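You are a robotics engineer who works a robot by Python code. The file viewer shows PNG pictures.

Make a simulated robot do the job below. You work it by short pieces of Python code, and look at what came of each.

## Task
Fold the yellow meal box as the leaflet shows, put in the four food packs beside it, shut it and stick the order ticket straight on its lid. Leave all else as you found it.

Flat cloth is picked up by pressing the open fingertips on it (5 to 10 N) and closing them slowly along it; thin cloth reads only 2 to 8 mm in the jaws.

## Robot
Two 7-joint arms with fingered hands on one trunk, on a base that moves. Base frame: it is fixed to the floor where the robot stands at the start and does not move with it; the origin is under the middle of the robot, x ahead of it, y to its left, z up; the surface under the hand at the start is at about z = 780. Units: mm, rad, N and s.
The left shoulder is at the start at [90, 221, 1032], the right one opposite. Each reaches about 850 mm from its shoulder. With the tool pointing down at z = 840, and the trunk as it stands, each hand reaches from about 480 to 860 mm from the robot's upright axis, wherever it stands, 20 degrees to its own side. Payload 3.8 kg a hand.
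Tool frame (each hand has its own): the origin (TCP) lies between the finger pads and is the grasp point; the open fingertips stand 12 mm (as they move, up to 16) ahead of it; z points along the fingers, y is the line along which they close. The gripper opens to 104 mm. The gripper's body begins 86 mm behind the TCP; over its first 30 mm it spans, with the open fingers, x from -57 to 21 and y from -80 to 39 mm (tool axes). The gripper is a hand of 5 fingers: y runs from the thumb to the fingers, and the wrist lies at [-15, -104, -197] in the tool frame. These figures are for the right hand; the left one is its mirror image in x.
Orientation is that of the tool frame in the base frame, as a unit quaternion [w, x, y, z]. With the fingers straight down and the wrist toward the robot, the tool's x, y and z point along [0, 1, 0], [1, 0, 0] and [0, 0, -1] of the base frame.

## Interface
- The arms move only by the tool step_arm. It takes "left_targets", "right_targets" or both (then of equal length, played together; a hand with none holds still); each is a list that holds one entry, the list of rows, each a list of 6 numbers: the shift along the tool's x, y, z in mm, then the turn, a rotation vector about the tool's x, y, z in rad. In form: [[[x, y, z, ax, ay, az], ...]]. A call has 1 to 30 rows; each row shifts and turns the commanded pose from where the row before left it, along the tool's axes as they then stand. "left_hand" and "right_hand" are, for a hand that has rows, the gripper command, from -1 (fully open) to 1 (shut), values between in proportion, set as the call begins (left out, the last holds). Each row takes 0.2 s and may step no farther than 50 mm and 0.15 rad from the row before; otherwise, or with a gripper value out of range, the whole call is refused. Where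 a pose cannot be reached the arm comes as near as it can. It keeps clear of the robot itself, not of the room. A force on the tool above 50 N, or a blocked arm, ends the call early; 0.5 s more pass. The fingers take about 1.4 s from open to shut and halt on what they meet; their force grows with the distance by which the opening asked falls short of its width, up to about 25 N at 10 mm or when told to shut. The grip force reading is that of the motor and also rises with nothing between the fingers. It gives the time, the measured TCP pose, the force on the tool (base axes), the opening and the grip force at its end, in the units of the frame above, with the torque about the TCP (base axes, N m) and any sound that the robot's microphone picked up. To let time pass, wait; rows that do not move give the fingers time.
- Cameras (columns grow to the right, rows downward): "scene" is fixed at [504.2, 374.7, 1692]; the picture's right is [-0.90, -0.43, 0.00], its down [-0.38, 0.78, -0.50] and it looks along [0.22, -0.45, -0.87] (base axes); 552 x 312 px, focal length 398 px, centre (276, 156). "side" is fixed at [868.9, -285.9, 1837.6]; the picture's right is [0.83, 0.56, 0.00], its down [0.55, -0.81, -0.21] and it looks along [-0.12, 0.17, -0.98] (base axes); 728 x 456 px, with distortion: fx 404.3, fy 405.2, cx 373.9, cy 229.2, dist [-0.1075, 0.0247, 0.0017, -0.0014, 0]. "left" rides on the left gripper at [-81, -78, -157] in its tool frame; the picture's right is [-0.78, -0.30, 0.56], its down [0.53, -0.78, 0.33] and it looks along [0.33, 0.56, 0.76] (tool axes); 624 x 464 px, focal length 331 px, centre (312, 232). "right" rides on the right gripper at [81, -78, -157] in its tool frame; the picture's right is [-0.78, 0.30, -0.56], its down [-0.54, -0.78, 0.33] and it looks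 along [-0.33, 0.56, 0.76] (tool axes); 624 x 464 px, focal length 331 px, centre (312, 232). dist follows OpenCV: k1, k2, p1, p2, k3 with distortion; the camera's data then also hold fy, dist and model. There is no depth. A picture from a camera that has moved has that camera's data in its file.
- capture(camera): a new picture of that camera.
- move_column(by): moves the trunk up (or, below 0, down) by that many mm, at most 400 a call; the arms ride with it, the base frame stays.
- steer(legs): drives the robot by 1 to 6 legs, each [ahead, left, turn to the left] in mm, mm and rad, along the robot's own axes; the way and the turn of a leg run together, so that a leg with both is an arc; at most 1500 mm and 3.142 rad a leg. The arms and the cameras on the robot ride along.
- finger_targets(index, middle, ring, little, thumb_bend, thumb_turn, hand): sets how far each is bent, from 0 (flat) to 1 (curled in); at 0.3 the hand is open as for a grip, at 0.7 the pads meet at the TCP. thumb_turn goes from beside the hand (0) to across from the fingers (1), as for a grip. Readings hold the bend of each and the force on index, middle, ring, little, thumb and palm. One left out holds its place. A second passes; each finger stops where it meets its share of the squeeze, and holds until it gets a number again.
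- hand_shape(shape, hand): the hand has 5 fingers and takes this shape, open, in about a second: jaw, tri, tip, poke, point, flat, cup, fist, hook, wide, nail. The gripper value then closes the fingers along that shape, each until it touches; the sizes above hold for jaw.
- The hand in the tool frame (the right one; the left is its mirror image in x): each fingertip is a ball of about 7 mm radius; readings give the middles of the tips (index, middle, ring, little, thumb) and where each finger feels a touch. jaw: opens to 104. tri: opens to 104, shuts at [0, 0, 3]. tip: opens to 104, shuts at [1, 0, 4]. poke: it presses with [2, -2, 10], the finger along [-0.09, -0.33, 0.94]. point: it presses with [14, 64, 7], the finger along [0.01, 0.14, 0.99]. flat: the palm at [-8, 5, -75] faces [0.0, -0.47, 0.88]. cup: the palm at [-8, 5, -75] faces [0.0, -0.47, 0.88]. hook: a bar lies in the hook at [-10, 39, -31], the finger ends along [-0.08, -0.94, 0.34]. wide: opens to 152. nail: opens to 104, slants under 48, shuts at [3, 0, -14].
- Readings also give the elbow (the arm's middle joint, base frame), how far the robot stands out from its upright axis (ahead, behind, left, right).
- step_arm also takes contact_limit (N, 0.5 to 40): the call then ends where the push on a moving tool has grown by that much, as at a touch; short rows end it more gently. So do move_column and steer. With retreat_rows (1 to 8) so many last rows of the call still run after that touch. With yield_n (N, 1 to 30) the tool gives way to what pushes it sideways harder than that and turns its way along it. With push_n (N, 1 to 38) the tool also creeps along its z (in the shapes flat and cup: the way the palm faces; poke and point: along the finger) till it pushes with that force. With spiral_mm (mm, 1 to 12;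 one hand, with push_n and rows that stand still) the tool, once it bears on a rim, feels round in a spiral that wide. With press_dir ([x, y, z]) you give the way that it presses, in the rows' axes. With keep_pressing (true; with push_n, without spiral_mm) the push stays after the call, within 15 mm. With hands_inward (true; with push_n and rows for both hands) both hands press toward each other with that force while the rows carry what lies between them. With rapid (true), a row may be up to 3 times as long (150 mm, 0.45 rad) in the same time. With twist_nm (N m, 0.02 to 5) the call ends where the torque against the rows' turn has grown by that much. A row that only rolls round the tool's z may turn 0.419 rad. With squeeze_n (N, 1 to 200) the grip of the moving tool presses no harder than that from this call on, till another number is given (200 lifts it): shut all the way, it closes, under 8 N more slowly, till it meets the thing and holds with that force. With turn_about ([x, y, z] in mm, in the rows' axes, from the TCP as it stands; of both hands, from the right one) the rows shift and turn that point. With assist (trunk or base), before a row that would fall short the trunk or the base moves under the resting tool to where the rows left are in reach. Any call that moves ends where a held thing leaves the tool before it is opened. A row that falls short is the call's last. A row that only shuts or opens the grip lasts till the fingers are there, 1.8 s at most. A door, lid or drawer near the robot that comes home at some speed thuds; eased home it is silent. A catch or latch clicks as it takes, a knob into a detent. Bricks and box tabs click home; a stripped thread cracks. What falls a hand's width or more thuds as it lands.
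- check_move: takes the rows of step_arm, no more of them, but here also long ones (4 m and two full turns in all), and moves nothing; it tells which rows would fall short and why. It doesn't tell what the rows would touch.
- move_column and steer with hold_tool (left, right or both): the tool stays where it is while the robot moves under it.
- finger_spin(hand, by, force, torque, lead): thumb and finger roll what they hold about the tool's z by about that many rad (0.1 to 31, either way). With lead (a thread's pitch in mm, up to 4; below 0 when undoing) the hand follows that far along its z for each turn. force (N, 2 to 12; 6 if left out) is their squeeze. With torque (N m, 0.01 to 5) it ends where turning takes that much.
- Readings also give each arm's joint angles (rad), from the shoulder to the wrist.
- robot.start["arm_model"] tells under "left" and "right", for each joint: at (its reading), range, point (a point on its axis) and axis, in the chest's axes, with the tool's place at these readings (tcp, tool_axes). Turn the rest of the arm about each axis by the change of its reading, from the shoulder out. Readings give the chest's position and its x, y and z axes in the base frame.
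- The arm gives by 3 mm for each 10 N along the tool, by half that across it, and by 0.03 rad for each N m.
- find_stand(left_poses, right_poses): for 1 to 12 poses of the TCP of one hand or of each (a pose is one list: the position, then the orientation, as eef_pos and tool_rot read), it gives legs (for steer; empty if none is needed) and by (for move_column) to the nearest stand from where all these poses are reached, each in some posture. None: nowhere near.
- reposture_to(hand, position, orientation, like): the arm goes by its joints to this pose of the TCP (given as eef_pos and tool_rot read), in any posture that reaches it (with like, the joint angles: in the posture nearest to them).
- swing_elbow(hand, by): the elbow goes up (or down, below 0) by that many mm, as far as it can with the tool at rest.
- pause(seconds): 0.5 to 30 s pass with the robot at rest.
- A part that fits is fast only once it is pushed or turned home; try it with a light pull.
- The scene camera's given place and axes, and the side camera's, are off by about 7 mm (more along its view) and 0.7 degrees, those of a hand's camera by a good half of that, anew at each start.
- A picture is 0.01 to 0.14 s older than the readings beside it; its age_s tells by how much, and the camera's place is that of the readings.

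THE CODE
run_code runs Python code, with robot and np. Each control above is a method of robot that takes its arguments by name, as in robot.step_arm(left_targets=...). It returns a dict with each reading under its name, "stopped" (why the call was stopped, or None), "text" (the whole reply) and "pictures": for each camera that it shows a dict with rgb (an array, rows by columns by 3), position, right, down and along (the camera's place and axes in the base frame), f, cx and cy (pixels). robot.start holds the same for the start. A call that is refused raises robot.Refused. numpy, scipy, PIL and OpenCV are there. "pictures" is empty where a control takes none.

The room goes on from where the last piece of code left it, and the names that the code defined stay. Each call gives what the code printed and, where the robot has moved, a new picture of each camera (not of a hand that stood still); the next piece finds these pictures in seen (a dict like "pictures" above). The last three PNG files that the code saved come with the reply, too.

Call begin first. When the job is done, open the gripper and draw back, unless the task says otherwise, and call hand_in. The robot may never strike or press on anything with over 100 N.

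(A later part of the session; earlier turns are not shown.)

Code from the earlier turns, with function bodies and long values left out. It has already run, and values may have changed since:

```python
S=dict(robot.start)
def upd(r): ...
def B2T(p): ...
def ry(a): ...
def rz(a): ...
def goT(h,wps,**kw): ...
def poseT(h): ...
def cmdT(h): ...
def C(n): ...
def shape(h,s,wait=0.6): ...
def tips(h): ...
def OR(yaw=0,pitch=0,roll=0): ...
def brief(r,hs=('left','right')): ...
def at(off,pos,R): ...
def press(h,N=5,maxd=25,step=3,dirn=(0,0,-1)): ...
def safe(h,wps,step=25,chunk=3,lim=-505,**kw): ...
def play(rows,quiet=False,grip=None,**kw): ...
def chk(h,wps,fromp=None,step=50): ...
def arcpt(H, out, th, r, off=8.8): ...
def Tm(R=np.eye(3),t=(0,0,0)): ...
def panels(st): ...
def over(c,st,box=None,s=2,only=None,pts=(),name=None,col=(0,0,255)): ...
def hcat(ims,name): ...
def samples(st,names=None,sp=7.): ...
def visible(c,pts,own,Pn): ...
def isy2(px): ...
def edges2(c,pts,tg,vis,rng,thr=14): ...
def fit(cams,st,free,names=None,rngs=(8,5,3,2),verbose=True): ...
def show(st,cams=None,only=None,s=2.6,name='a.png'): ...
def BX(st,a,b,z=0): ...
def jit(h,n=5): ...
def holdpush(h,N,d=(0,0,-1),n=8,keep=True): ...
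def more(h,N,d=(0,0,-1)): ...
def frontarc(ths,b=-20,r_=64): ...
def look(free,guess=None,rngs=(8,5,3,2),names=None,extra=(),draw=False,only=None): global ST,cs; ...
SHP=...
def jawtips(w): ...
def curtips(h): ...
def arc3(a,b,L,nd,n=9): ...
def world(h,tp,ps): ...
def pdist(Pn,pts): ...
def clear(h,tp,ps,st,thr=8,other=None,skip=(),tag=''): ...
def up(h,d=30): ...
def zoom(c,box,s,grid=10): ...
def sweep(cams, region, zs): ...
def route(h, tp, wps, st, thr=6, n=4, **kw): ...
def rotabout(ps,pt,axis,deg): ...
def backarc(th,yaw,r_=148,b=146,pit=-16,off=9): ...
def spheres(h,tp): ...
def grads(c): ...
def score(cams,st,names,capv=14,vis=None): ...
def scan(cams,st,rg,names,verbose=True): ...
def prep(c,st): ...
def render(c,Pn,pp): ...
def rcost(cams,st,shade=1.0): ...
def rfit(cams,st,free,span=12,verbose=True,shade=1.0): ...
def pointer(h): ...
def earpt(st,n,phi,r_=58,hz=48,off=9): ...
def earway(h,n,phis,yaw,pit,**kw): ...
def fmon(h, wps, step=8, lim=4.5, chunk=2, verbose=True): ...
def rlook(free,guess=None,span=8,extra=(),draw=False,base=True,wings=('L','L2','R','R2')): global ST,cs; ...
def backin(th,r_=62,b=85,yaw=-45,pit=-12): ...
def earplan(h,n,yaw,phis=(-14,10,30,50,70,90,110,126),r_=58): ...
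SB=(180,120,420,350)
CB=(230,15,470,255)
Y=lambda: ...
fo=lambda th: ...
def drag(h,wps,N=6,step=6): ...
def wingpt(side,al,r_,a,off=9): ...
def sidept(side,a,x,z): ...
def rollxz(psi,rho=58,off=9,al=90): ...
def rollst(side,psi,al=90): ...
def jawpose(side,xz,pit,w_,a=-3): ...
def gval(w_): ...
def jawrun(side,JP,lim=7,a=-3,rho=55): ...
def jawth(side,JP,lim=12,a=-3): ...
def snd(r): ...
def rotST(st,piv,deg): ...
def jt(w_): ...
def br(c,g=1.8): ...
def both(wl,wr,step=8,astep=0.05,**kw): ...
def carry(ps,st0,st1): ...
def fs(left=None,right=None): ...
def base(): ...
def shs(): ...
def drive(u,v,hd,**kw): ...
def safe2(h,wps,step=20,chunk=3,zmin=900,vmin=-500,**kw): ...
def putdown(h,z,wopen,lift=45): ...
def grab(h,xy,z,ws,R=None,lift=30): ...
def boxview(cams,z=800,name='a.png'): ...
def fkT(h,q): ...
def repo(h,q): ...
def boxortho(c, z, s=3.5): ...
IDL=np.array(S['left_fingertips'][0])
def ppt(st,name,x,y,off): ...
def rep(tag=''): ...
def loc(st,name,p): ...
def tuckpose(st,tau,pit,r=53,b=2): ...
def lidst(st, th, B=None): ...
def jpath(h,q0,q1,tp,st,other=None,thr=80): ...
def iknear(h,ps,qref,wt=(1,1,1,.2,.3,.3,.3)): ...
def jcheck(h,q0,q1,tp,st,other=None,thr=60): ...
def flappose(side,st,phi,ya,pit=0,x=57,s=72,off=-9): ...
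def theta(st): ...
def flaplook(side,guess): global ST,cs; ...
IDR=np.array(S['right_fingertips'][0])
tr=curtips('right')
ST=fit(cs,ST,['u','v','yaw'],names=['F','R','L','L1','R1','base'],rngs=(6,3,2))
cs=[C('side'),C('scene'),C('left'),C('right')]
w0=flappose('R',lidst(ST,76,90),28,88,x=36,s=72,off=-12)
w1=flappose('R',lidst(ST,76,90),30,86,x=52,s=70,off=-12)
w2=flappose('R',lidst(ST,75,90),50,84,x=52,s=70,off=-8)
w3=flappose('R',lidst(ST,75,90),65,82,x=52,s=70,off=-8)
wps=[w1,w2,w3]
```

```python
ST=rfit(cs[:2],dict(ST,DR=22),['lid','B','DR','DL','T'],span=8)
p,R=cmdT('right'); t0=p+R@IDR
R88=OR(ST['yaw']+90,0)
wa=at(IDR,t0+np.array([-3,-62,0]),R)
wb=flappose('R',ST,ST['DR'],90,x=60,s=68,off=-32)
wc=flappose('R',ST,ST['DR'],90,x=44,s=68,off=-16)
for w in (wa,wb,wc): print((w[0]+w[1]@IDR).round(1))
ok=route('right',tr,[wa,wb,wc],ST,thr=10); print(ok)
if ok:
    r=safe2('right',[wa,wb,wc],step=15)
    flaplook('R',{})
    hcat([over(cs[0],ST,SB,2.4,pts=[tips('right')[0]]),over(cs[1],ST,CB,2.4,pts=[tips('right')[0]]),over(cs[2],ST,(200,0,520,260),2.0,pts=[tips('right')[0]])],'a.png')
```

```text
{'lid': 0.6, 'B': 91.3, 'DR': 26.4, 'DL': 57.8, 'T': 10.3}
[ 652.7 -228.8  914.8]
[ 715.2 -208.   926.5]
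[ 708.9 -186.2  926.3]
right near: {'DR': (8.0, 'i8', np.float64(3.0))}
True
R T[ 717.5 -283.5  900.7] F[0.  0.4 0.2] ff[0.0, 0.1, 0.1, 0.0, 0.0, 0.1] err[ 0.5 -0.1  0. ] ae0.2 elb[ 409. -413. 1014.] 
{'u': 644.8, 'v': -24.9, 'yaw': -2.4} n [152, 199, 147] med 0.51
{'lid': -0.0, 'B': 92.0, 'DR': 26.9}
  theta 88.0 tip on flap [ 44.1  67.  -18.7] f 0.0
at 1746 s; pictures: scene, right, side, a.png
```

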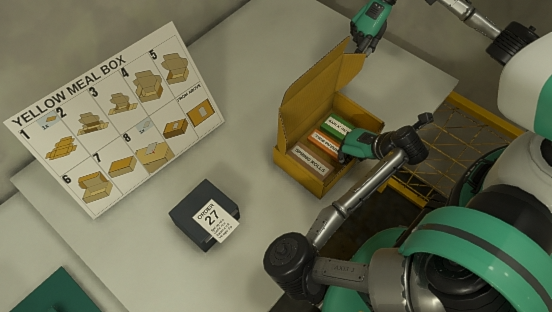

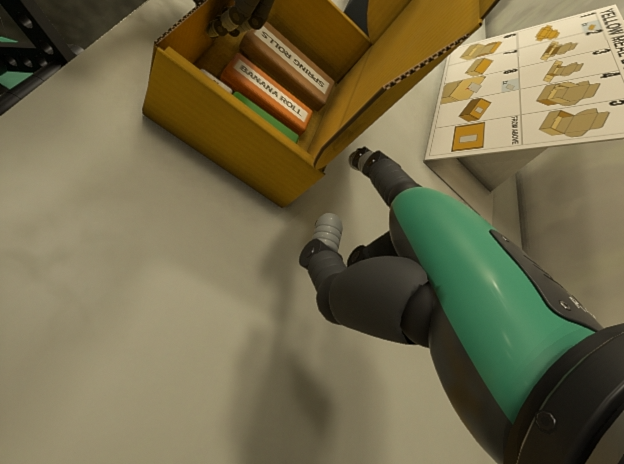

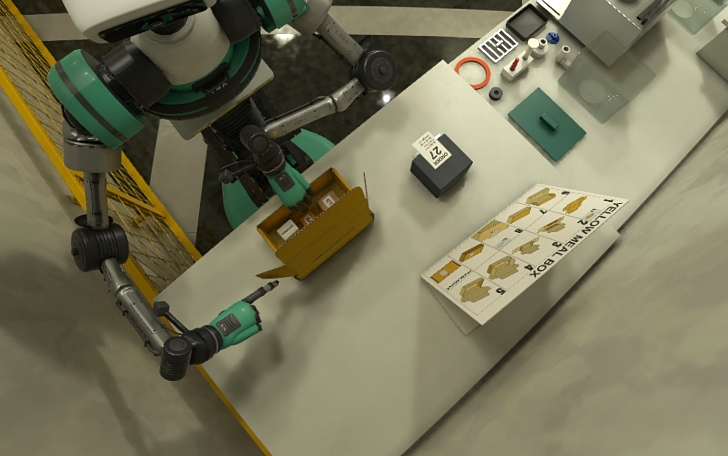

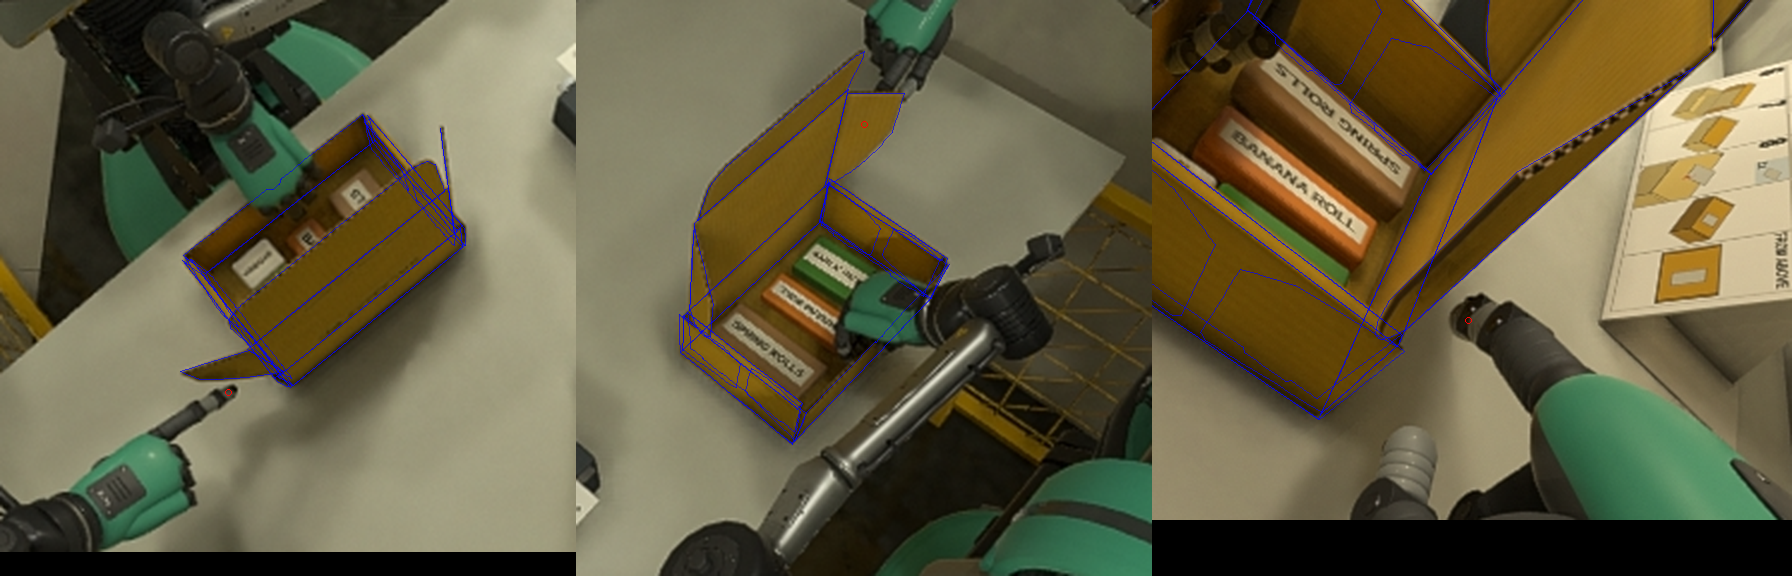

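```python
def flapstep(side,d=7,xw=48,sw=66,dyaw=0):
    global ST,cs
    h='left' if side=='L' else 'right'; n='D'+side; sg=1 if side=='L' else -1
    M=panels(ST)[n][0]; L=loc(ST,n,tips(h)[0])
    dl=np.array([np.clip(xw-L[0],-5,5),-sg*np.clip(sw+sg*L[1],-3,3),d])
    p,R=cmdT(h); I=IDL if side=='L' else IDR; t=p+R@I
    w=at(I,t+M[:3,:3]@dl,rz(dyaw)@R)
    if not chk(h,[w]): return False
    r=goT(h,[w],step=6,quiet=True)
    cs=[C('side'),C('scene')]
    ST=rfit(cs,ST,['lid','B',n],span=9,verbose=False)
    print('th',round(theta(ST),1),'B',round(ST['B'],1),n,round(ST[n],1),'tip',loc(ST,n,tips(h)[0]),'f',S[h+'_finger forces'][0])
    return not r['stopped'] and S[h+'_finger forces'][0]<5
import time; t0=time.time()
for k in range(6):
    if not flapstep('R',d=8 if k else 12,xw=48): break
print(time.time()-t0)
hcat([over(cs[0],ST,SB,2.6,pts=[tips('right')[0]]),over(cs[1],ST,CB,2.6,pts=[tips('right')[0]])],'a.png')
```

```text
th 88.2 B 92.4 DR 26.9 tip [47.3 65.4 -7.4] f 0.3
th 84.9 B 91.6 DR 32.2 tip [49.2 68.5 -7.1] f 1.0
th 82.6 B 91.6 DR 43.2 tip [43.7 68.4 -7.5] f 1.8
th 81.0 B 91.6 DR 50.3 tip [49.7 62.4 -8.5] f 2.2
th 80.4 B 93.7 DR 59.1 tip [43.  65.9 -8.7] f 2.6
th 89.4 B 93.7 DR 69.7 tip [51.8 64.1 -5.2] f 1.5
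35.62941360473633
at 1757 s; pictures: scene, right, side, a.png
```

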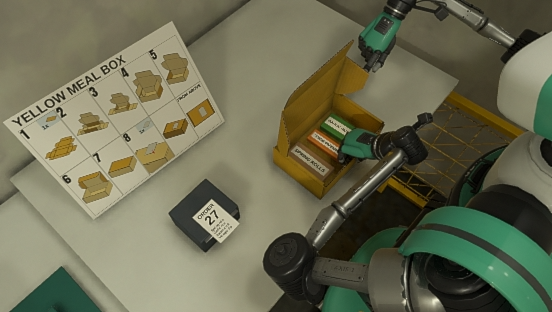

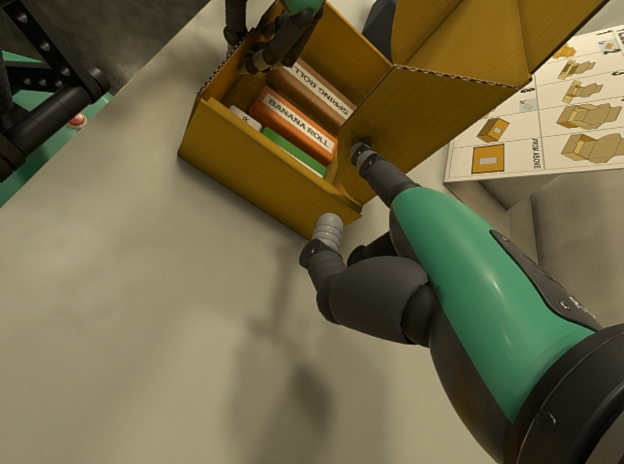

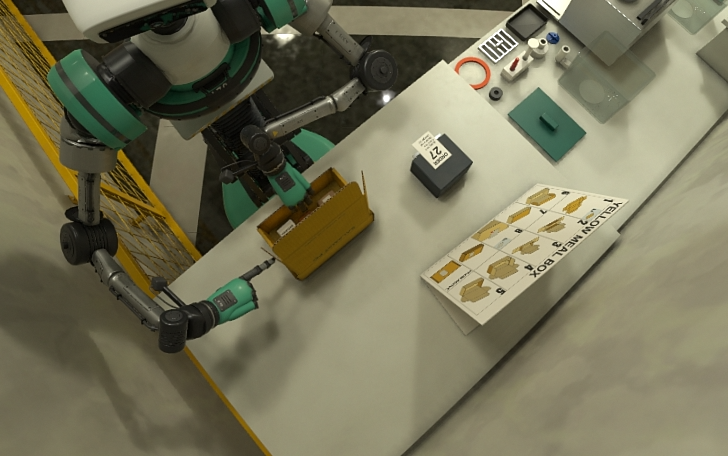

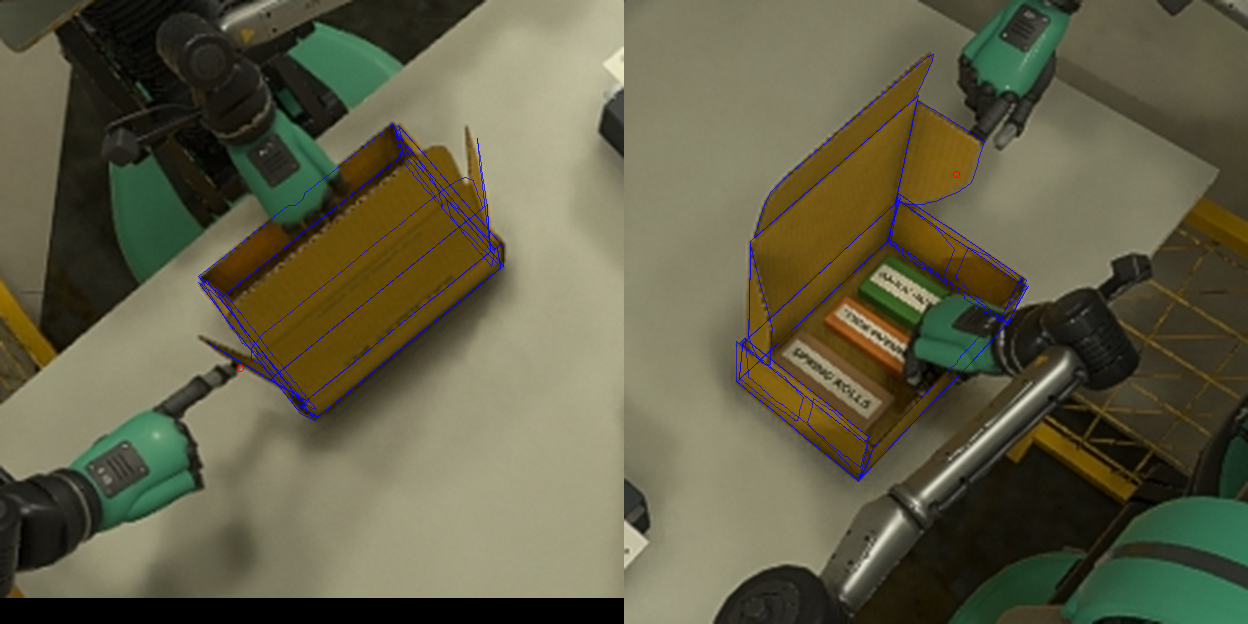

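```python
r=upd(robot.pause(seconds=1))
cs=[C('side'),C('scene')]
ST=rfit(cs,dict(ST,B=91.5,lid=5),['lid','B','DR'],span=9)
print(theta(ST),loc(ST,'DR',tips('right')[0])); rep()
hcat([over(cs[0],ST,SB,2.6,pts=[tips('right')[0]]),over(cs[1],ST,CB,2.6,pts=[tips('right')[0]])],'a.png')
```

```text
{'lid': 5.8, 'B': 90.5, 'DR': 75.0}
83.72274999999999 [52.5 69.  -8.1]
 L [11.8, 4.4, 4.2, 3.1, 22.9, 0.0] [-0.3  1.9  6.6] R [1.6, 0.1, 0.0, 0.0, 0.0, 0.0] [ 1.  -1.5  0.6] elb [ 376. -429. 1003.]
at 1759 s; pictures: scene, side, a.png
```

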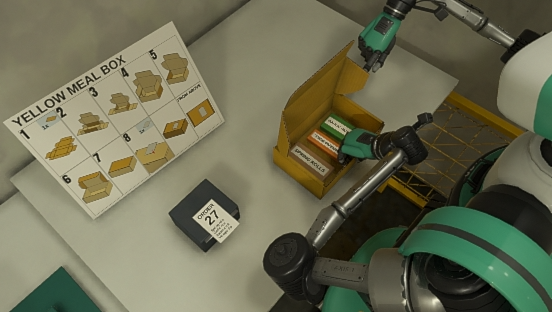

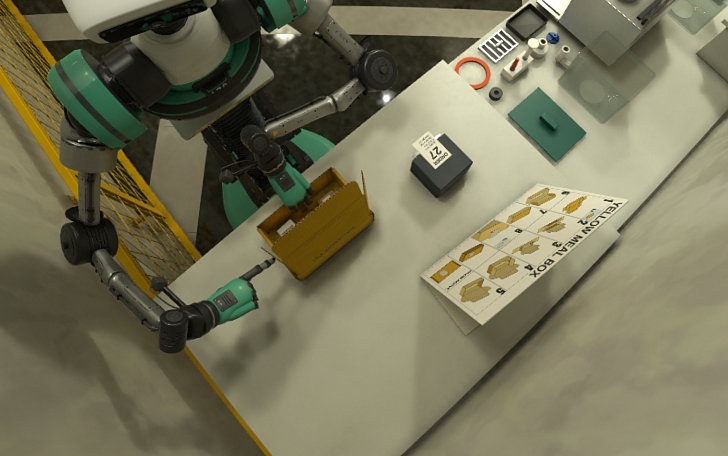

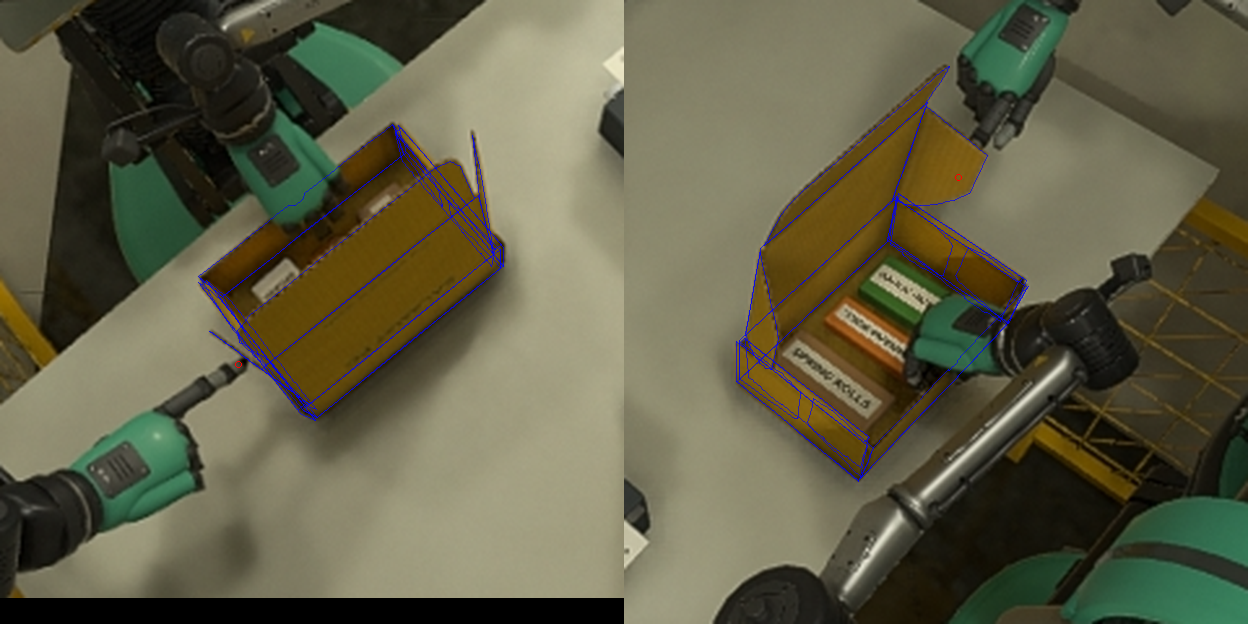

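```python
def flapstep(side,d=7,xw=48,sw=66,dyaw=0):
    global ST,cs
    h='left' if side=='L' else 'right'; n='D'+side; sg=1 if side=='L' else -1
    M=panels(ST)[n][0]; L=loc(ST,n,tips(h)[0])
    dl=np.array([np.clip(xw-L[0],-4,4),-sg*np.clip(sw+sg*L[1],-2,2),d])
    p,R=cmdT(h); I=IDL if side=='L' else IDR; t=p+R@I
    w=at(I,t+M[:3,:3]@dl,rz(dyaw)@R)
    if not chk(h,[w]): return False
    r=goT(h,[w],step=4,quiet=True); upd(robot.pause(seconds=0.6))
    cs=[C('side'),C('scene')]
    g=dict(ST); g[n]+=np.degrees(d/50)*0.7
    ST=rfit(cs,g,['lid','B',n],span=7,verbose=False)
    print('th',round(theta(ST),1),'B',round(ST['B'],1),n,round(ST[n],1),'tip',loc(ST,n,tips(h)[0]),'f',S[h+'_finger forces'][0],'elb',B2T(S[h+'_elbow']).round())
    return not r['stopped'] and S[h+'_finger forces'][0]<5
for k in range(5):
    if not flapstep('R',d=7,xw=47,dyaw=-2) or ST['DR']>107: break
cr=C('right')
hcat([over(cs[0],ST,SB,2.4,pts=[tips('right')[0]]),over(cs[1],ST,CB,2.4,pts=[tips('right')[0]]),over(cr,None,(200,0,520,260),2.0)],'a.png')
```

```text
th 85.8 B 91.8 DR 81.9 tip [45.8 64.4 -8.7] f 1.5 elb [ 370. -429. 1000.]
th 87.6 B 90.7 DR 84.2 tip [57.6 65.1 -1.1] f 1.2 elb [ 364. -432. 1000.]
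th 92.3 B 88.1 DR 96.9 tip [60.2 61.6 -9. ] f 1.3 elb [ 365. -436.  997.]
th 89.9 B 89.2 DR 108.2 tip [54.1 69.  -8.5] f 1.7 elb [ 367. -432.  997.]
at 1770 s; pictures: scene, right, side, a.png
```

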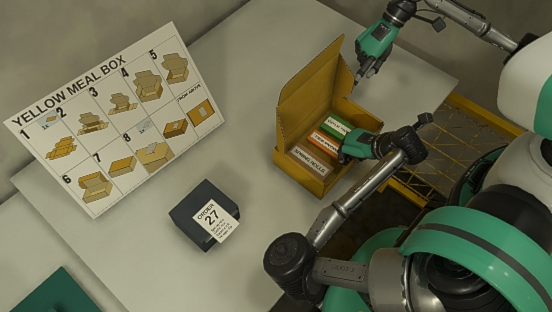

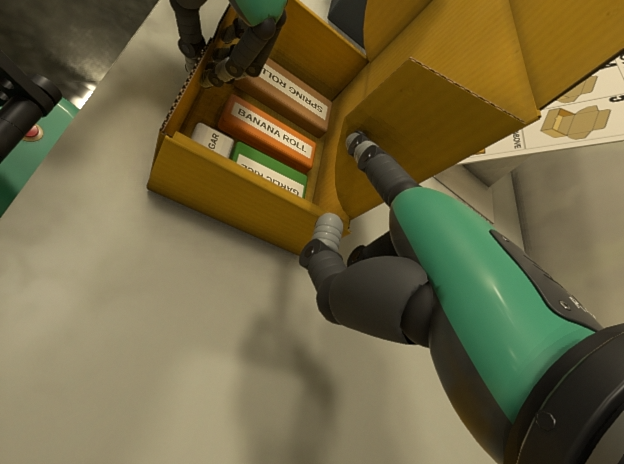

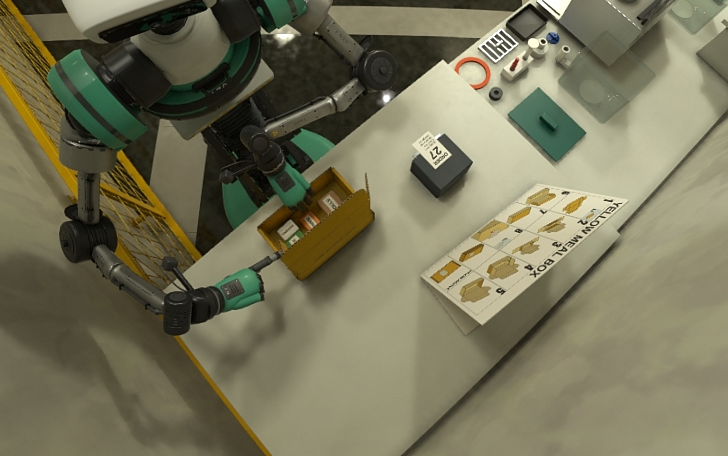

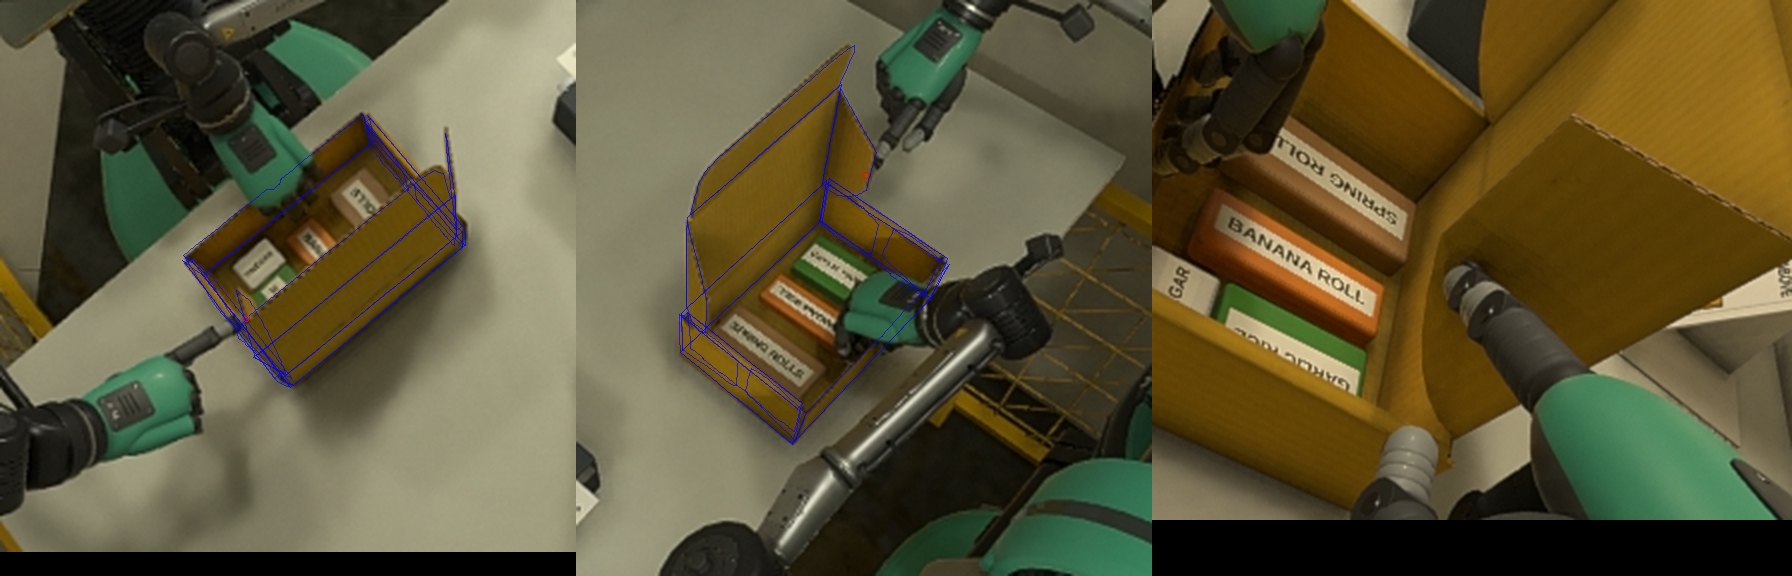

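```python
flapstep('R',d=7,xw=45,dyaw=-2)
WR_END=cmdT('right')
p,R=cmdT('right'); t=p+R@IDR; print(t)
wps=[at(IDR,t+np.array([-6,-25,0]),R),at(IDR,t+np.array([-6,-50,0]),R)]
if chk('right',wps):
    goT('right',wps,step=6); upd(robot.pause(seconds=1))
    flaplook('R',dict(DR=89))
    hcat([over(cs[0],ST,SB,2.4,pts=[tips('right')[0]]),over(cs[1],ST,CB,2.4,pts=[tips('right')[0]]),over(cs[2],ST,(200,0,520,260),2.0)],'a.png')
```

```text
th 92.9 B 88.1 DR 116.3 tip [39.7 68.7 -5.6] f 1.7 elb [ 364. -430.  993.]
[ 678.71 -127.01  920.25]
R T[ 664.7 -274.8  895.5] F[-0.6  0.4  0.3] ff[0.0, 0.0, 0.0, 0.1, 0.0, 0.0] err[ 0.9 -0.7  0.9] ae0.4 elb[ 349. -450. 1009.] 
{'u': 644.8, 'v': -23.1, 'yaw': -0.8} n [152, 188, 172] med 0.51
{'lid': 0.1, 'B': 89.0, 'DR': 82.0}
  theta 90.9 tip on flap [ 57.3  59.3 -35.6] f 0.0
at 1776 s; pictures: scene, right, side, a.png
```

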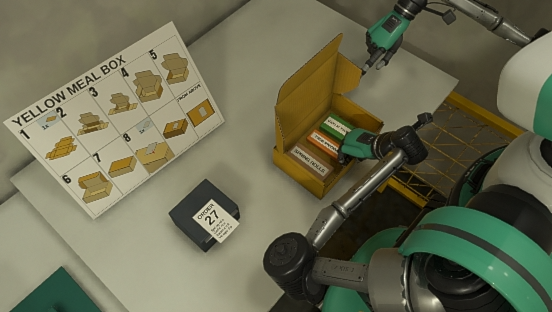

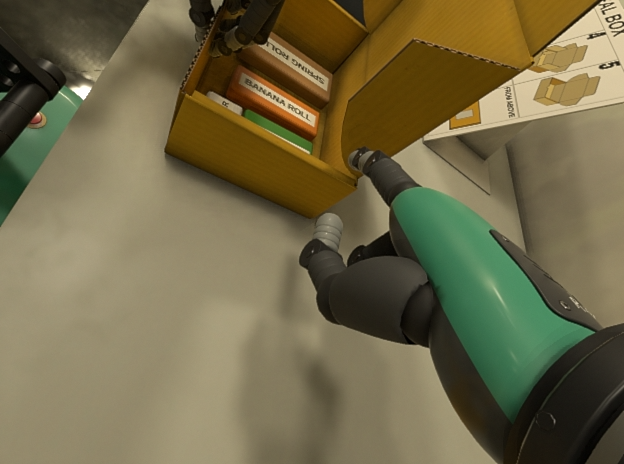

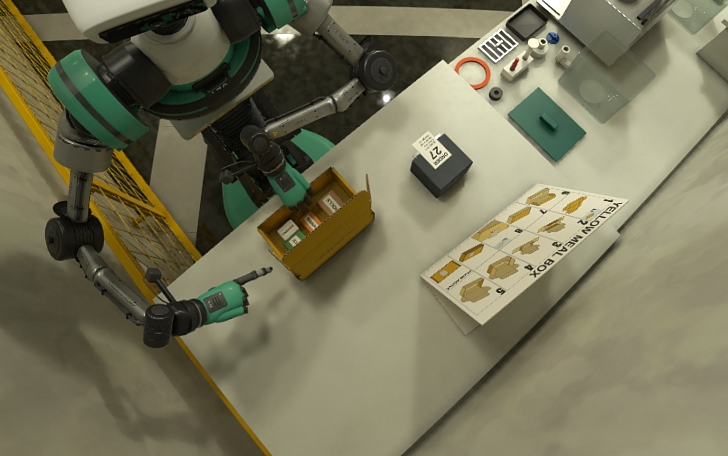

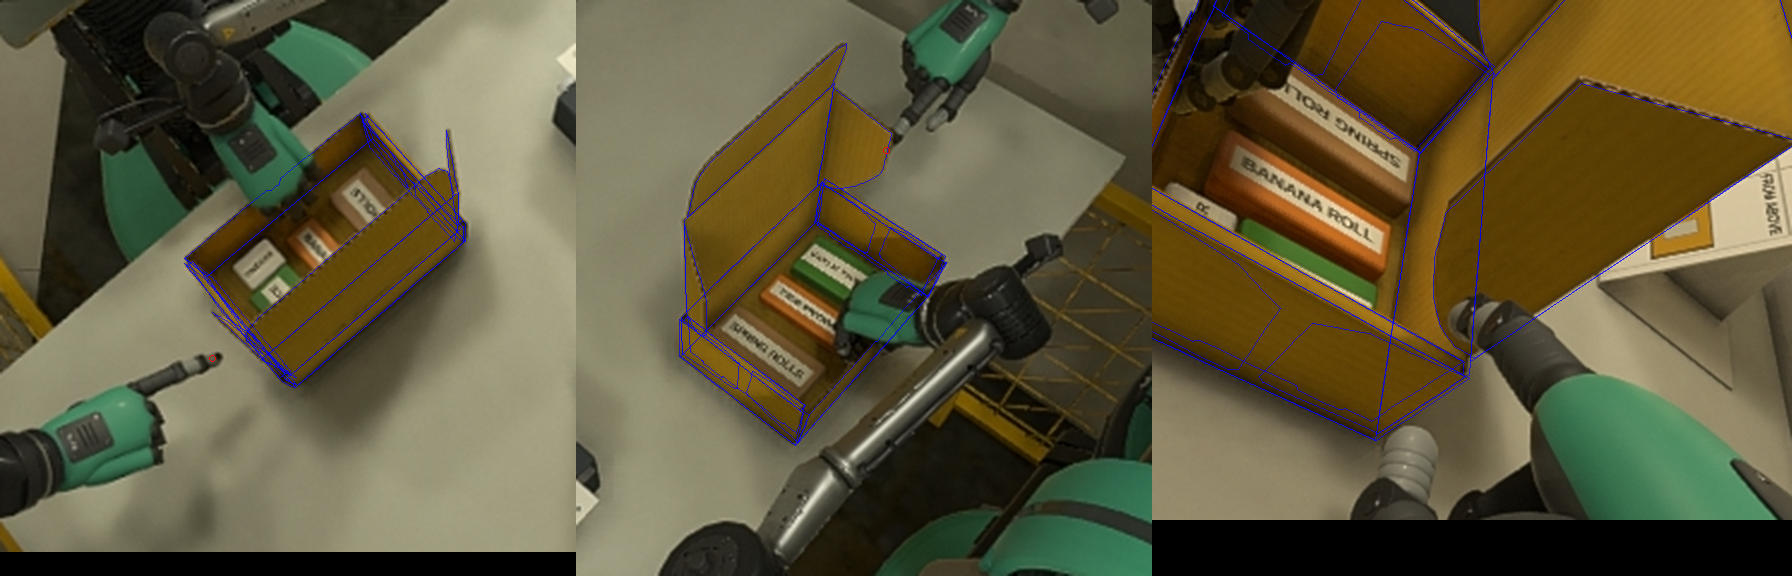

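```python
p,R=WR_END; t=p+R@IDR
wps=[at(IDR,t+np.array([-8,-22,0]),R),at(IDR,t+np.array([-2,-5,0]),R),at(IDR,t+np.array([3,8,0]),R)]
if chk('right',wps):
    fmon('right',wps,step=4,lim=4.5); upd(robot.pause(seconds=0.6))
    flaplook('R',dict(DR=122))
    im=over(cs[2],None,(200,0,520,260),2.0)
    WR_END=cmdT('right')
    goT('right',[wps[1],wps[0],at(IDR,t+np.array([-8,-50,0]),R)],step=6); upd(robot.pause(seconds=1))
    flaplook('R',dict(DR=89))
    hcat([im,over(cs[1],ST,CB,2.4,pts=[tips('right')[0]]),over(cs[2],ST,(200,0,520,260),2.0)],'a.png')
```

```text
right forces [0.1, 0.0, 0.0, 0.5, 0.5, 1.3, 1.4, 2.0, 1.6]
{'u': 644.8, 'v': -23.9, 'yaw': -1.2} n [157, 197, 164] med 0.57
{'lid': -4.5, 'B': 87.6, 'DR': 121.6}
  theta 96.9 tip on flap [57.2 62.6 -9.9] f 1.6
R T[ 663.2 -275.6  897.2] F[-0.3  0.1  0.3] ff[0.0, 0.0, 0.1, 0.0, 0.1, 0.1] err[ 1.3 -1.5  2.6] ae0.4 elb[ 345. -449. 1012.] 
{'u': 645.2, 'v': -23.6, 'yaw': -0.7} n [154, 196, 170] med 0.54
{'lid': -1.8, 'B': 87.8, 'DR': 89.2}
  theta 94.0 tip on flap [ 58.8  60.1 -40.6] f 0.0
at 1789 s; pictures: scene, side, a.png
```

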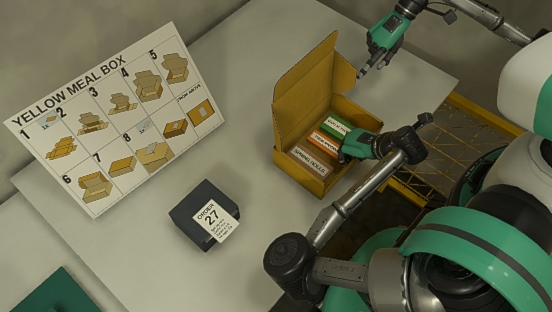

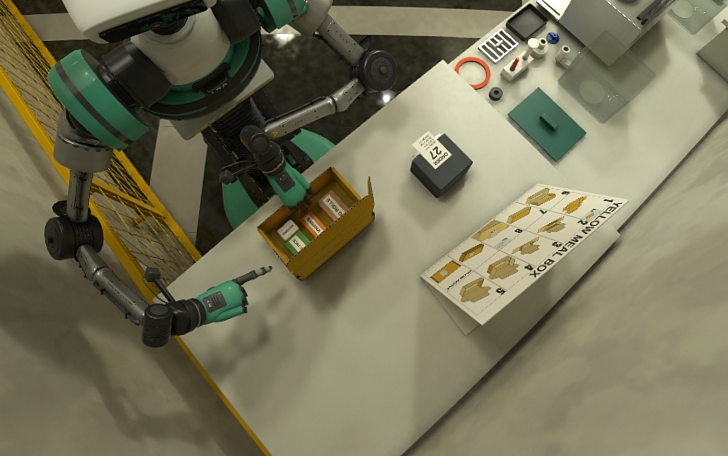

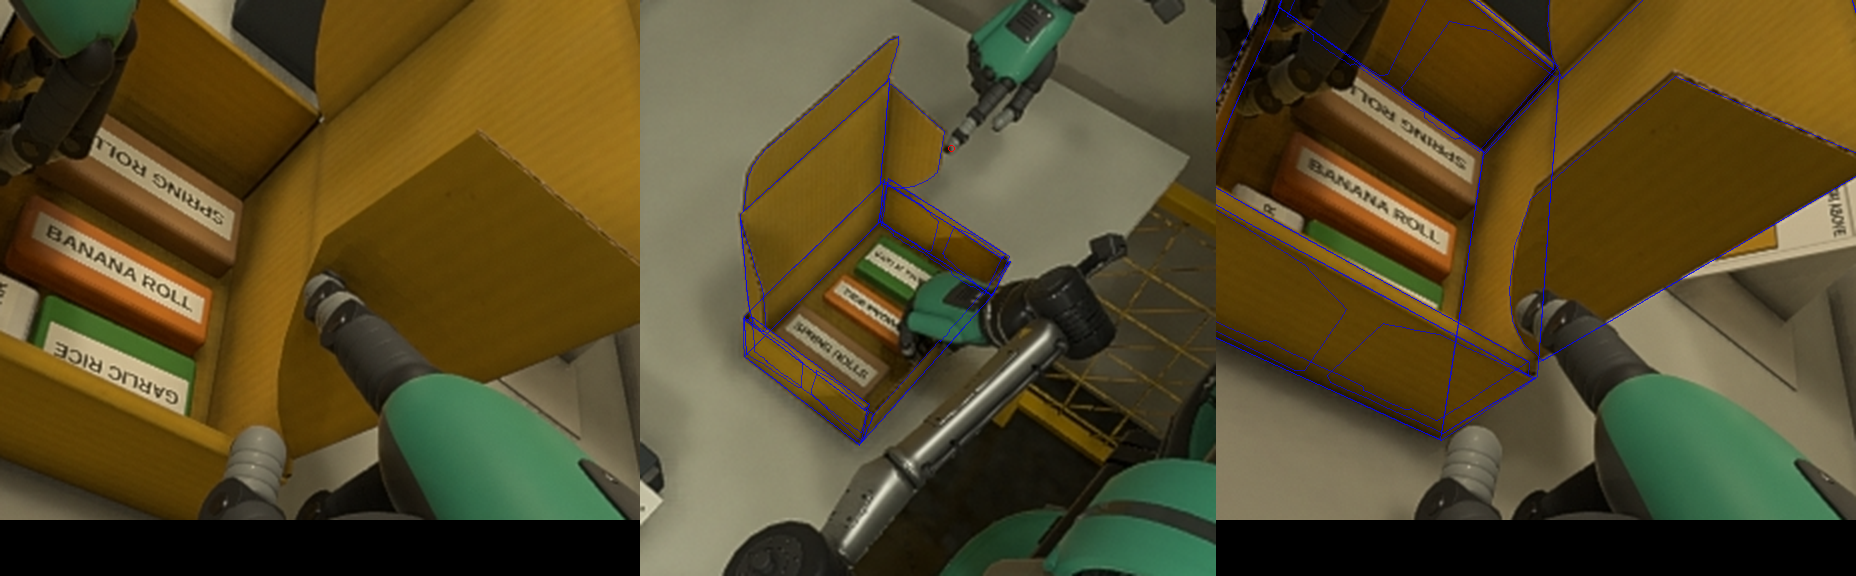

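```python
cs=[C('side'),C('scene')]
ST=rfit(cs,ST,['lid','B','T','DL'],span=6)
FA=np.array([0,.88,.47]); FA/=np.linalg.norm(FA); FN=np.array([0,-FA[2],FA[1]])
CP=np.array([-17,0,0])+FA*30+FN*(-62)      # contact point on the flat right hand
def edgepose(st,d,lean,ya=55,b=0,tilt=None):
    Hn=ppt(st,'lid',0,b,0); tilt=lean if tilt is None else tilt
    pos=Hn+rz(st['yaw'])@np.array([-np.sin(np.radians(lean)),0,np.cos(np.radians(lean))])*d
    return at(CP,pos,rz(st['yaw'])@ry(-tilt)@OR(ya,-28))
tipT=ppt(ST,'T',71.5,0,0); Hn=ppt(ST,'lid',0,0,0); print(tipT,Hn,np.linalg.norm(tipT-Hn))
print(SHP.keys())
tf=np.array(SHP['flat']) if 'flat' in SHP else None; print(tf)
p,R=cmdT('right')
w_up=at(IDR,(660,-235,1100),OR(70,-15))
w_ab=edgepose(ST,275,0); w_side=(w_ab[0]+np.array([0,-130,0]),w_ab[1])
print(route('right',tr,[w_up,w_side],ST,thr=30,other=('left',curtips('left'),poseT('left'))))
print(chk('right',[w_up,w_side,w_ab,edgepose(ST,215,0),edgepose(ST,180,4),edgepose(ST,140,8)]))
for d,l in((275,0),(226,0),(180,4),(145,8)):
    clear('right',tf,edgepose(ST,d,l),ST,thr=60,other=('left',curtips('left'),poseT('left')))
```

```text
{'lid': -2.2, 'B': 88.0, 'T': 9.6, 'DL': 56.5}
[ 732.63  -24.72 1083.73] [728.3  -24.66 858.45] 225.3153461985915
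dict_keys(['flat', 'jaw', 'shut', 'point', 'idx', 'poke'])
[[ 11.5  96.7 -24.8]
 [-11.9 105.4 -19.1]
 [-33.2  97.3 -23.1]
 [-54.4  75.4 -36.1]
 [ 39.8  55.1 -46.8]]
True
True
 r reach 357 T:i8:47
 r reach 354 T:i8:-1
 r reach 343 lid:m8:24 T:l5:-8 DR:palm:47 other:cam:46
 r reach 343 lid:r7:-8 T:r7:-8 DL:m8:57 DR:palm:13 other:cam:3
at 1789 s; pictures: scene, side
```

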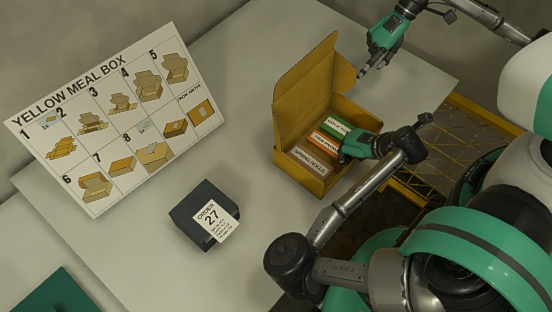

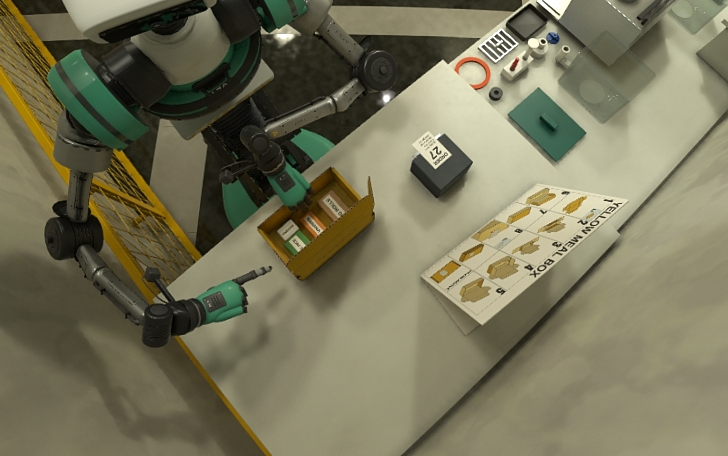

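```python
for al,ya,b in ((30,70,10),(10,62,0),(10,70,0),(10,78,0)):
    CP=np.array([-17,0,0])+FA*al+FN*(-63)
    print(al,ya,chk('right',[w_up,edgepose(ST,275,0,ya,b),edgepose(ST,215,0,ya,b),edgepose(ST,145,2,ya,b,6)]))
    for d,l,t in ((226,0,0),(150,2,6)):
        s2=dict(ST) if d>200 else dict(lidst(ST,115),T=107)
        clear('right',tf,edgepose(ST,d,l,ya,b,t),s2,thr=60,other=('left',curtips('left'),poseT('left')))
```

```text
30 70 True
 r reach 403 T:m6:-1
 r reach 402 lid:l8:27 T:m8:-1 DR:palm:13 other:cam:58
10 62 True
 r reach 386 T:i8:-3
 r reach 386 lid:l8:20 T:i8:-3 DL:m8:54 DR:palm:21 other:cam:43
10 70 True
 r reach 410 T:m5:1
 r reach 409 lid:l8:22 T:i8:-2 DL:m8:55 DR:palm:11
10 78 True
 r reach 436 T:m7:-2
 r reach 433 lid:l8:24 T:m8:-2 DL:m8:58 DR:palm:7
at 1789 s; pictures: scene, side
```

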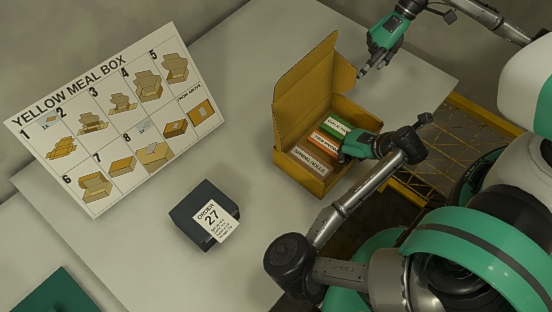

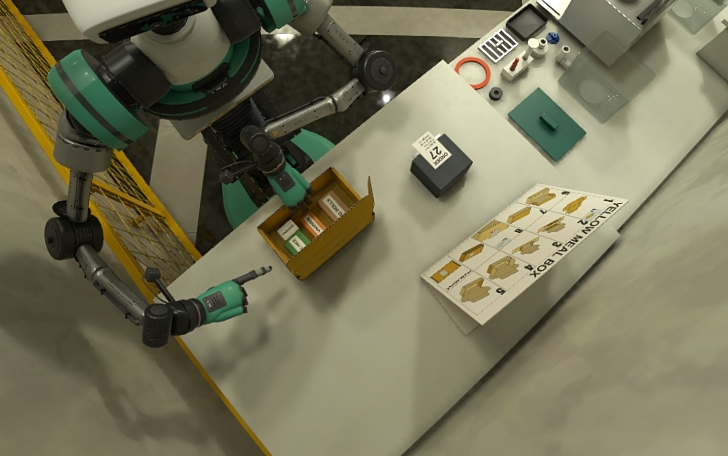

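```python
CP=np.array([-17,0,0])+FA*15+FN*(-63); YA=64; BB=5
w_ab=edgepose(ST,275,0,YA,BB); w_side=(w_ab[0]+np.array([-10,-150,0]),w_ab[1])
oth=('left',curtips('left'),poseT('left'))
if route('right',tr,[w_up,w_side],ST,thr=30,other=oth):
    r=safe2('right',[w_up,w_side],step=25)
    if not r['stopped']:
        shape('right','flat',1.0); tf=curtips('right'); print(tf)
        if route('right',tf,[w_ab,edgepose(ST,245,0,YA,BB)],ST,thr=30,other=oth):
            r=safe2('right',[w_ab,edgepose(ST,245,0,YA,BB)],step=20)
print(S['right_joint angles'])
cs=[C('side'),C('scene'),C('right')]
hcat([over(cs[0],ST,SB,2.4,pts=tips('right')),over(cs[1],ST,CB,2.4,pts=tips('right')),over(cs[2],ST,None,1.2)],'a.png')
```

```text
swing down [ 349. -447. 1004.]
R T[ 697.7 -175.1 1072.1] F[-0.4  0.1  0.2] ff[0.1, 0.0, 0.0, 0.0, 0.0, 0.0] err[1.3 0.4 1.6] ae0.7 elb[ 389. -409.  985.] 
[[ 12.2  96.5 -24.6]
 [-11.2 106.4 -20.4]
 [-32.5  98.3 -24.2]
 [-54.4  75.6 -36. ]
 [ 40.1  56.8 -47.1]]
right near: {'T': (16.0, 'i8', np.float64(2.0))}
R T[ 707.6  -24.7 1042.1] F[0.2 0.8 0.1] ff[0.0, 0.0, 0.0, 0.0, 0.0, 0.0] err[1.2 0.9 1.6] ae0.3 elb[ 426. -351.  969.] 
[0.822, 0.508, -0.438, 1.981, 1.292, -1.199, -0.3]
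at 1801 s; pictures: scene, right, side, a.png
```

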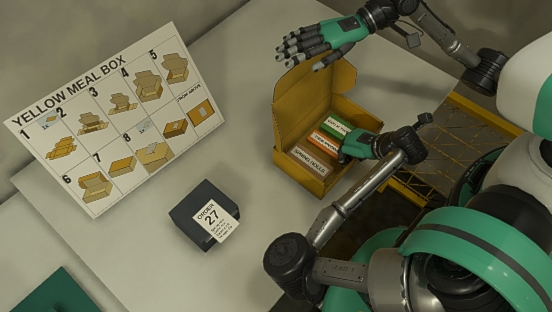

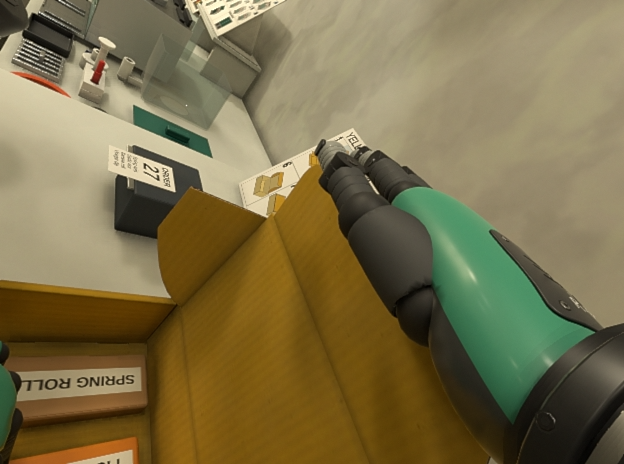

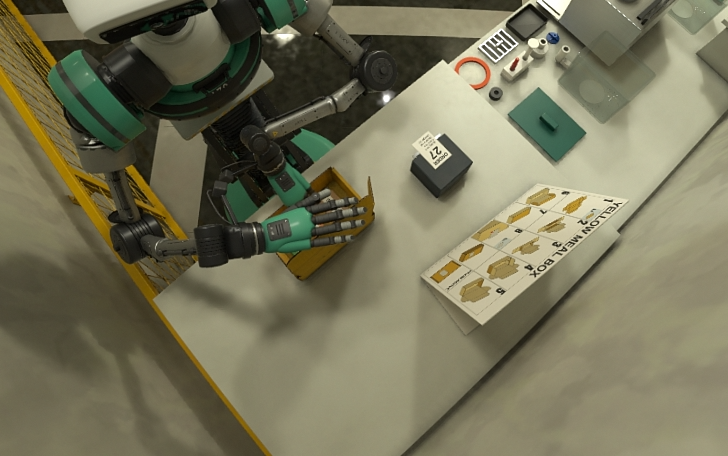

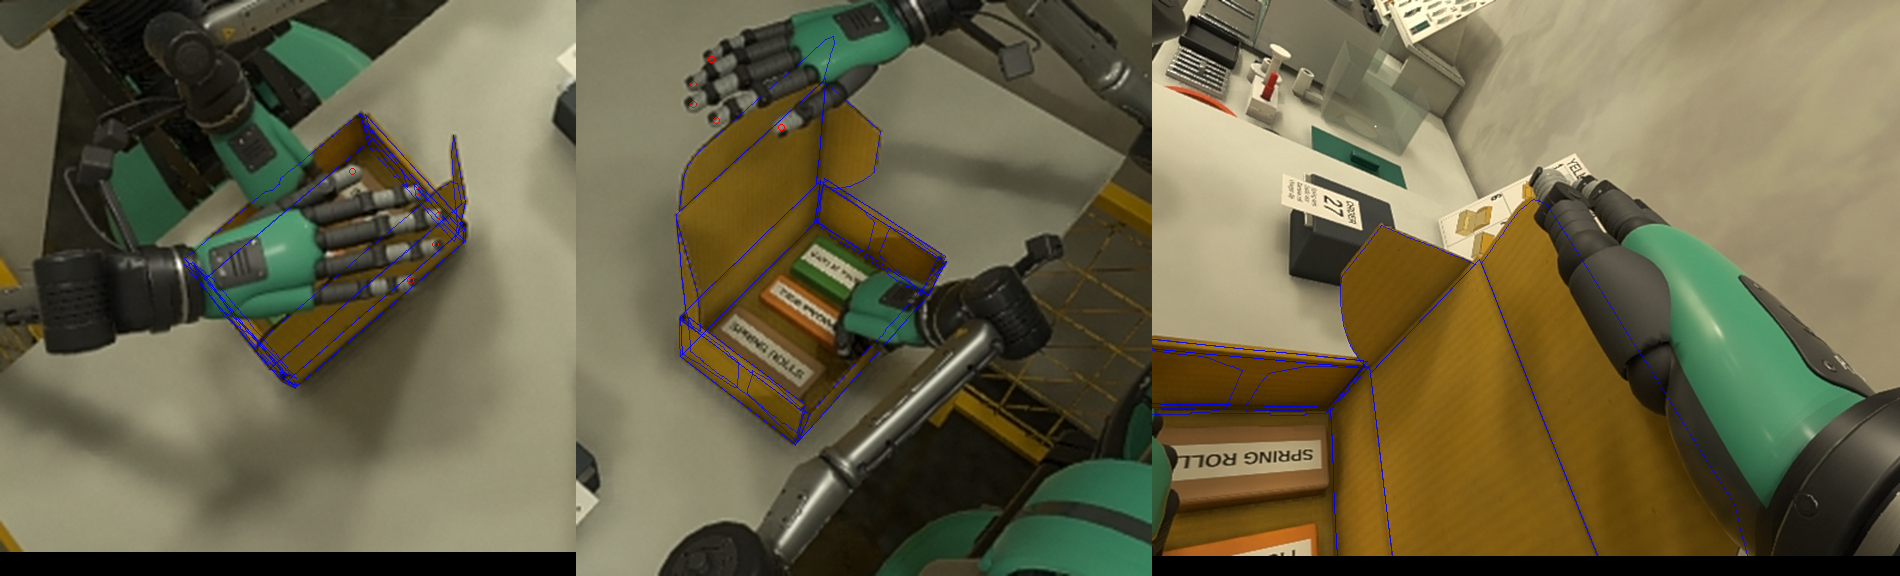

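```python
ST0=dict(ST); DD=245
def edgestep(d,lean=0,tilt=0):
    global DD
    w=edgepose(ST0,d,lean,YA,BB,tilt)
    r=goT('right',[w],step=3,quiet=True); r=upd(robot.pause(seconds=0.5)); DD=d
    F=B2T(r['right_mean force']); print(d,'F',F.round(1),r['right_finger forces'],'L',B2T(r['left_mean force']).round(1),snd(r))
    return np.linalg.norm(F)
for d in (230,224,219,214,209,204):
    if edgestep(d)>16: break
print(S.get('right_touch'))
cs=[C('side'),C('scene'),C('right')]
ST=rfit(cs[:2],ST,['lid','B','T'],span=12)
hcat([over(cs[0],ST,SB,2.4),over(cs[1],ST,CB,2.4),over(cs[2],ST,None,1.2)],'a.png')
```

```text
230 F [-0.2  0.1  0.1] [0.0, 0.0, 0.0, 0.0, 0.0, 0.1] L [ 0.8 -3.3  5.3] []
224 F [-0.3  0.1  1.9] [2.5, 0.0, 0.0, 0.0, 0.0, 0.0] L [ 0.4 -3.2  5.3] []
219 F [-0.4 -0.6  0.8] [0.2, 0.2, 0.1, 0.0, 0.0, 0.0] L [ 0.4 -3.5  5. ] []
214 F [ 0.1 -0.4  5.1] [0.6, 4.5, 0.0, 0.0, 0.1, 0.3] L [0.8 0.7 5.9] []
209 F [-0.3 -0.6  9.3] [2.9, 7.1, 0.0, 0.1, 0.0, 2.5] L [1.1 0.6 5.3] []
204 F [-0.1  1.  10.8] [3.1, 9.9, 0.0, 0.0, 0.0, 2.5] L [ 1.1 -0.   5.2] []
[[9.1, 104.6, -24.4], [-8.2, 79.1, -39.5], None, None, None]
{'lid': -3.8, 'B': 85.4, 'T': 23.7}
at 1810 s; pictures: scene, right, side, a.png
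```

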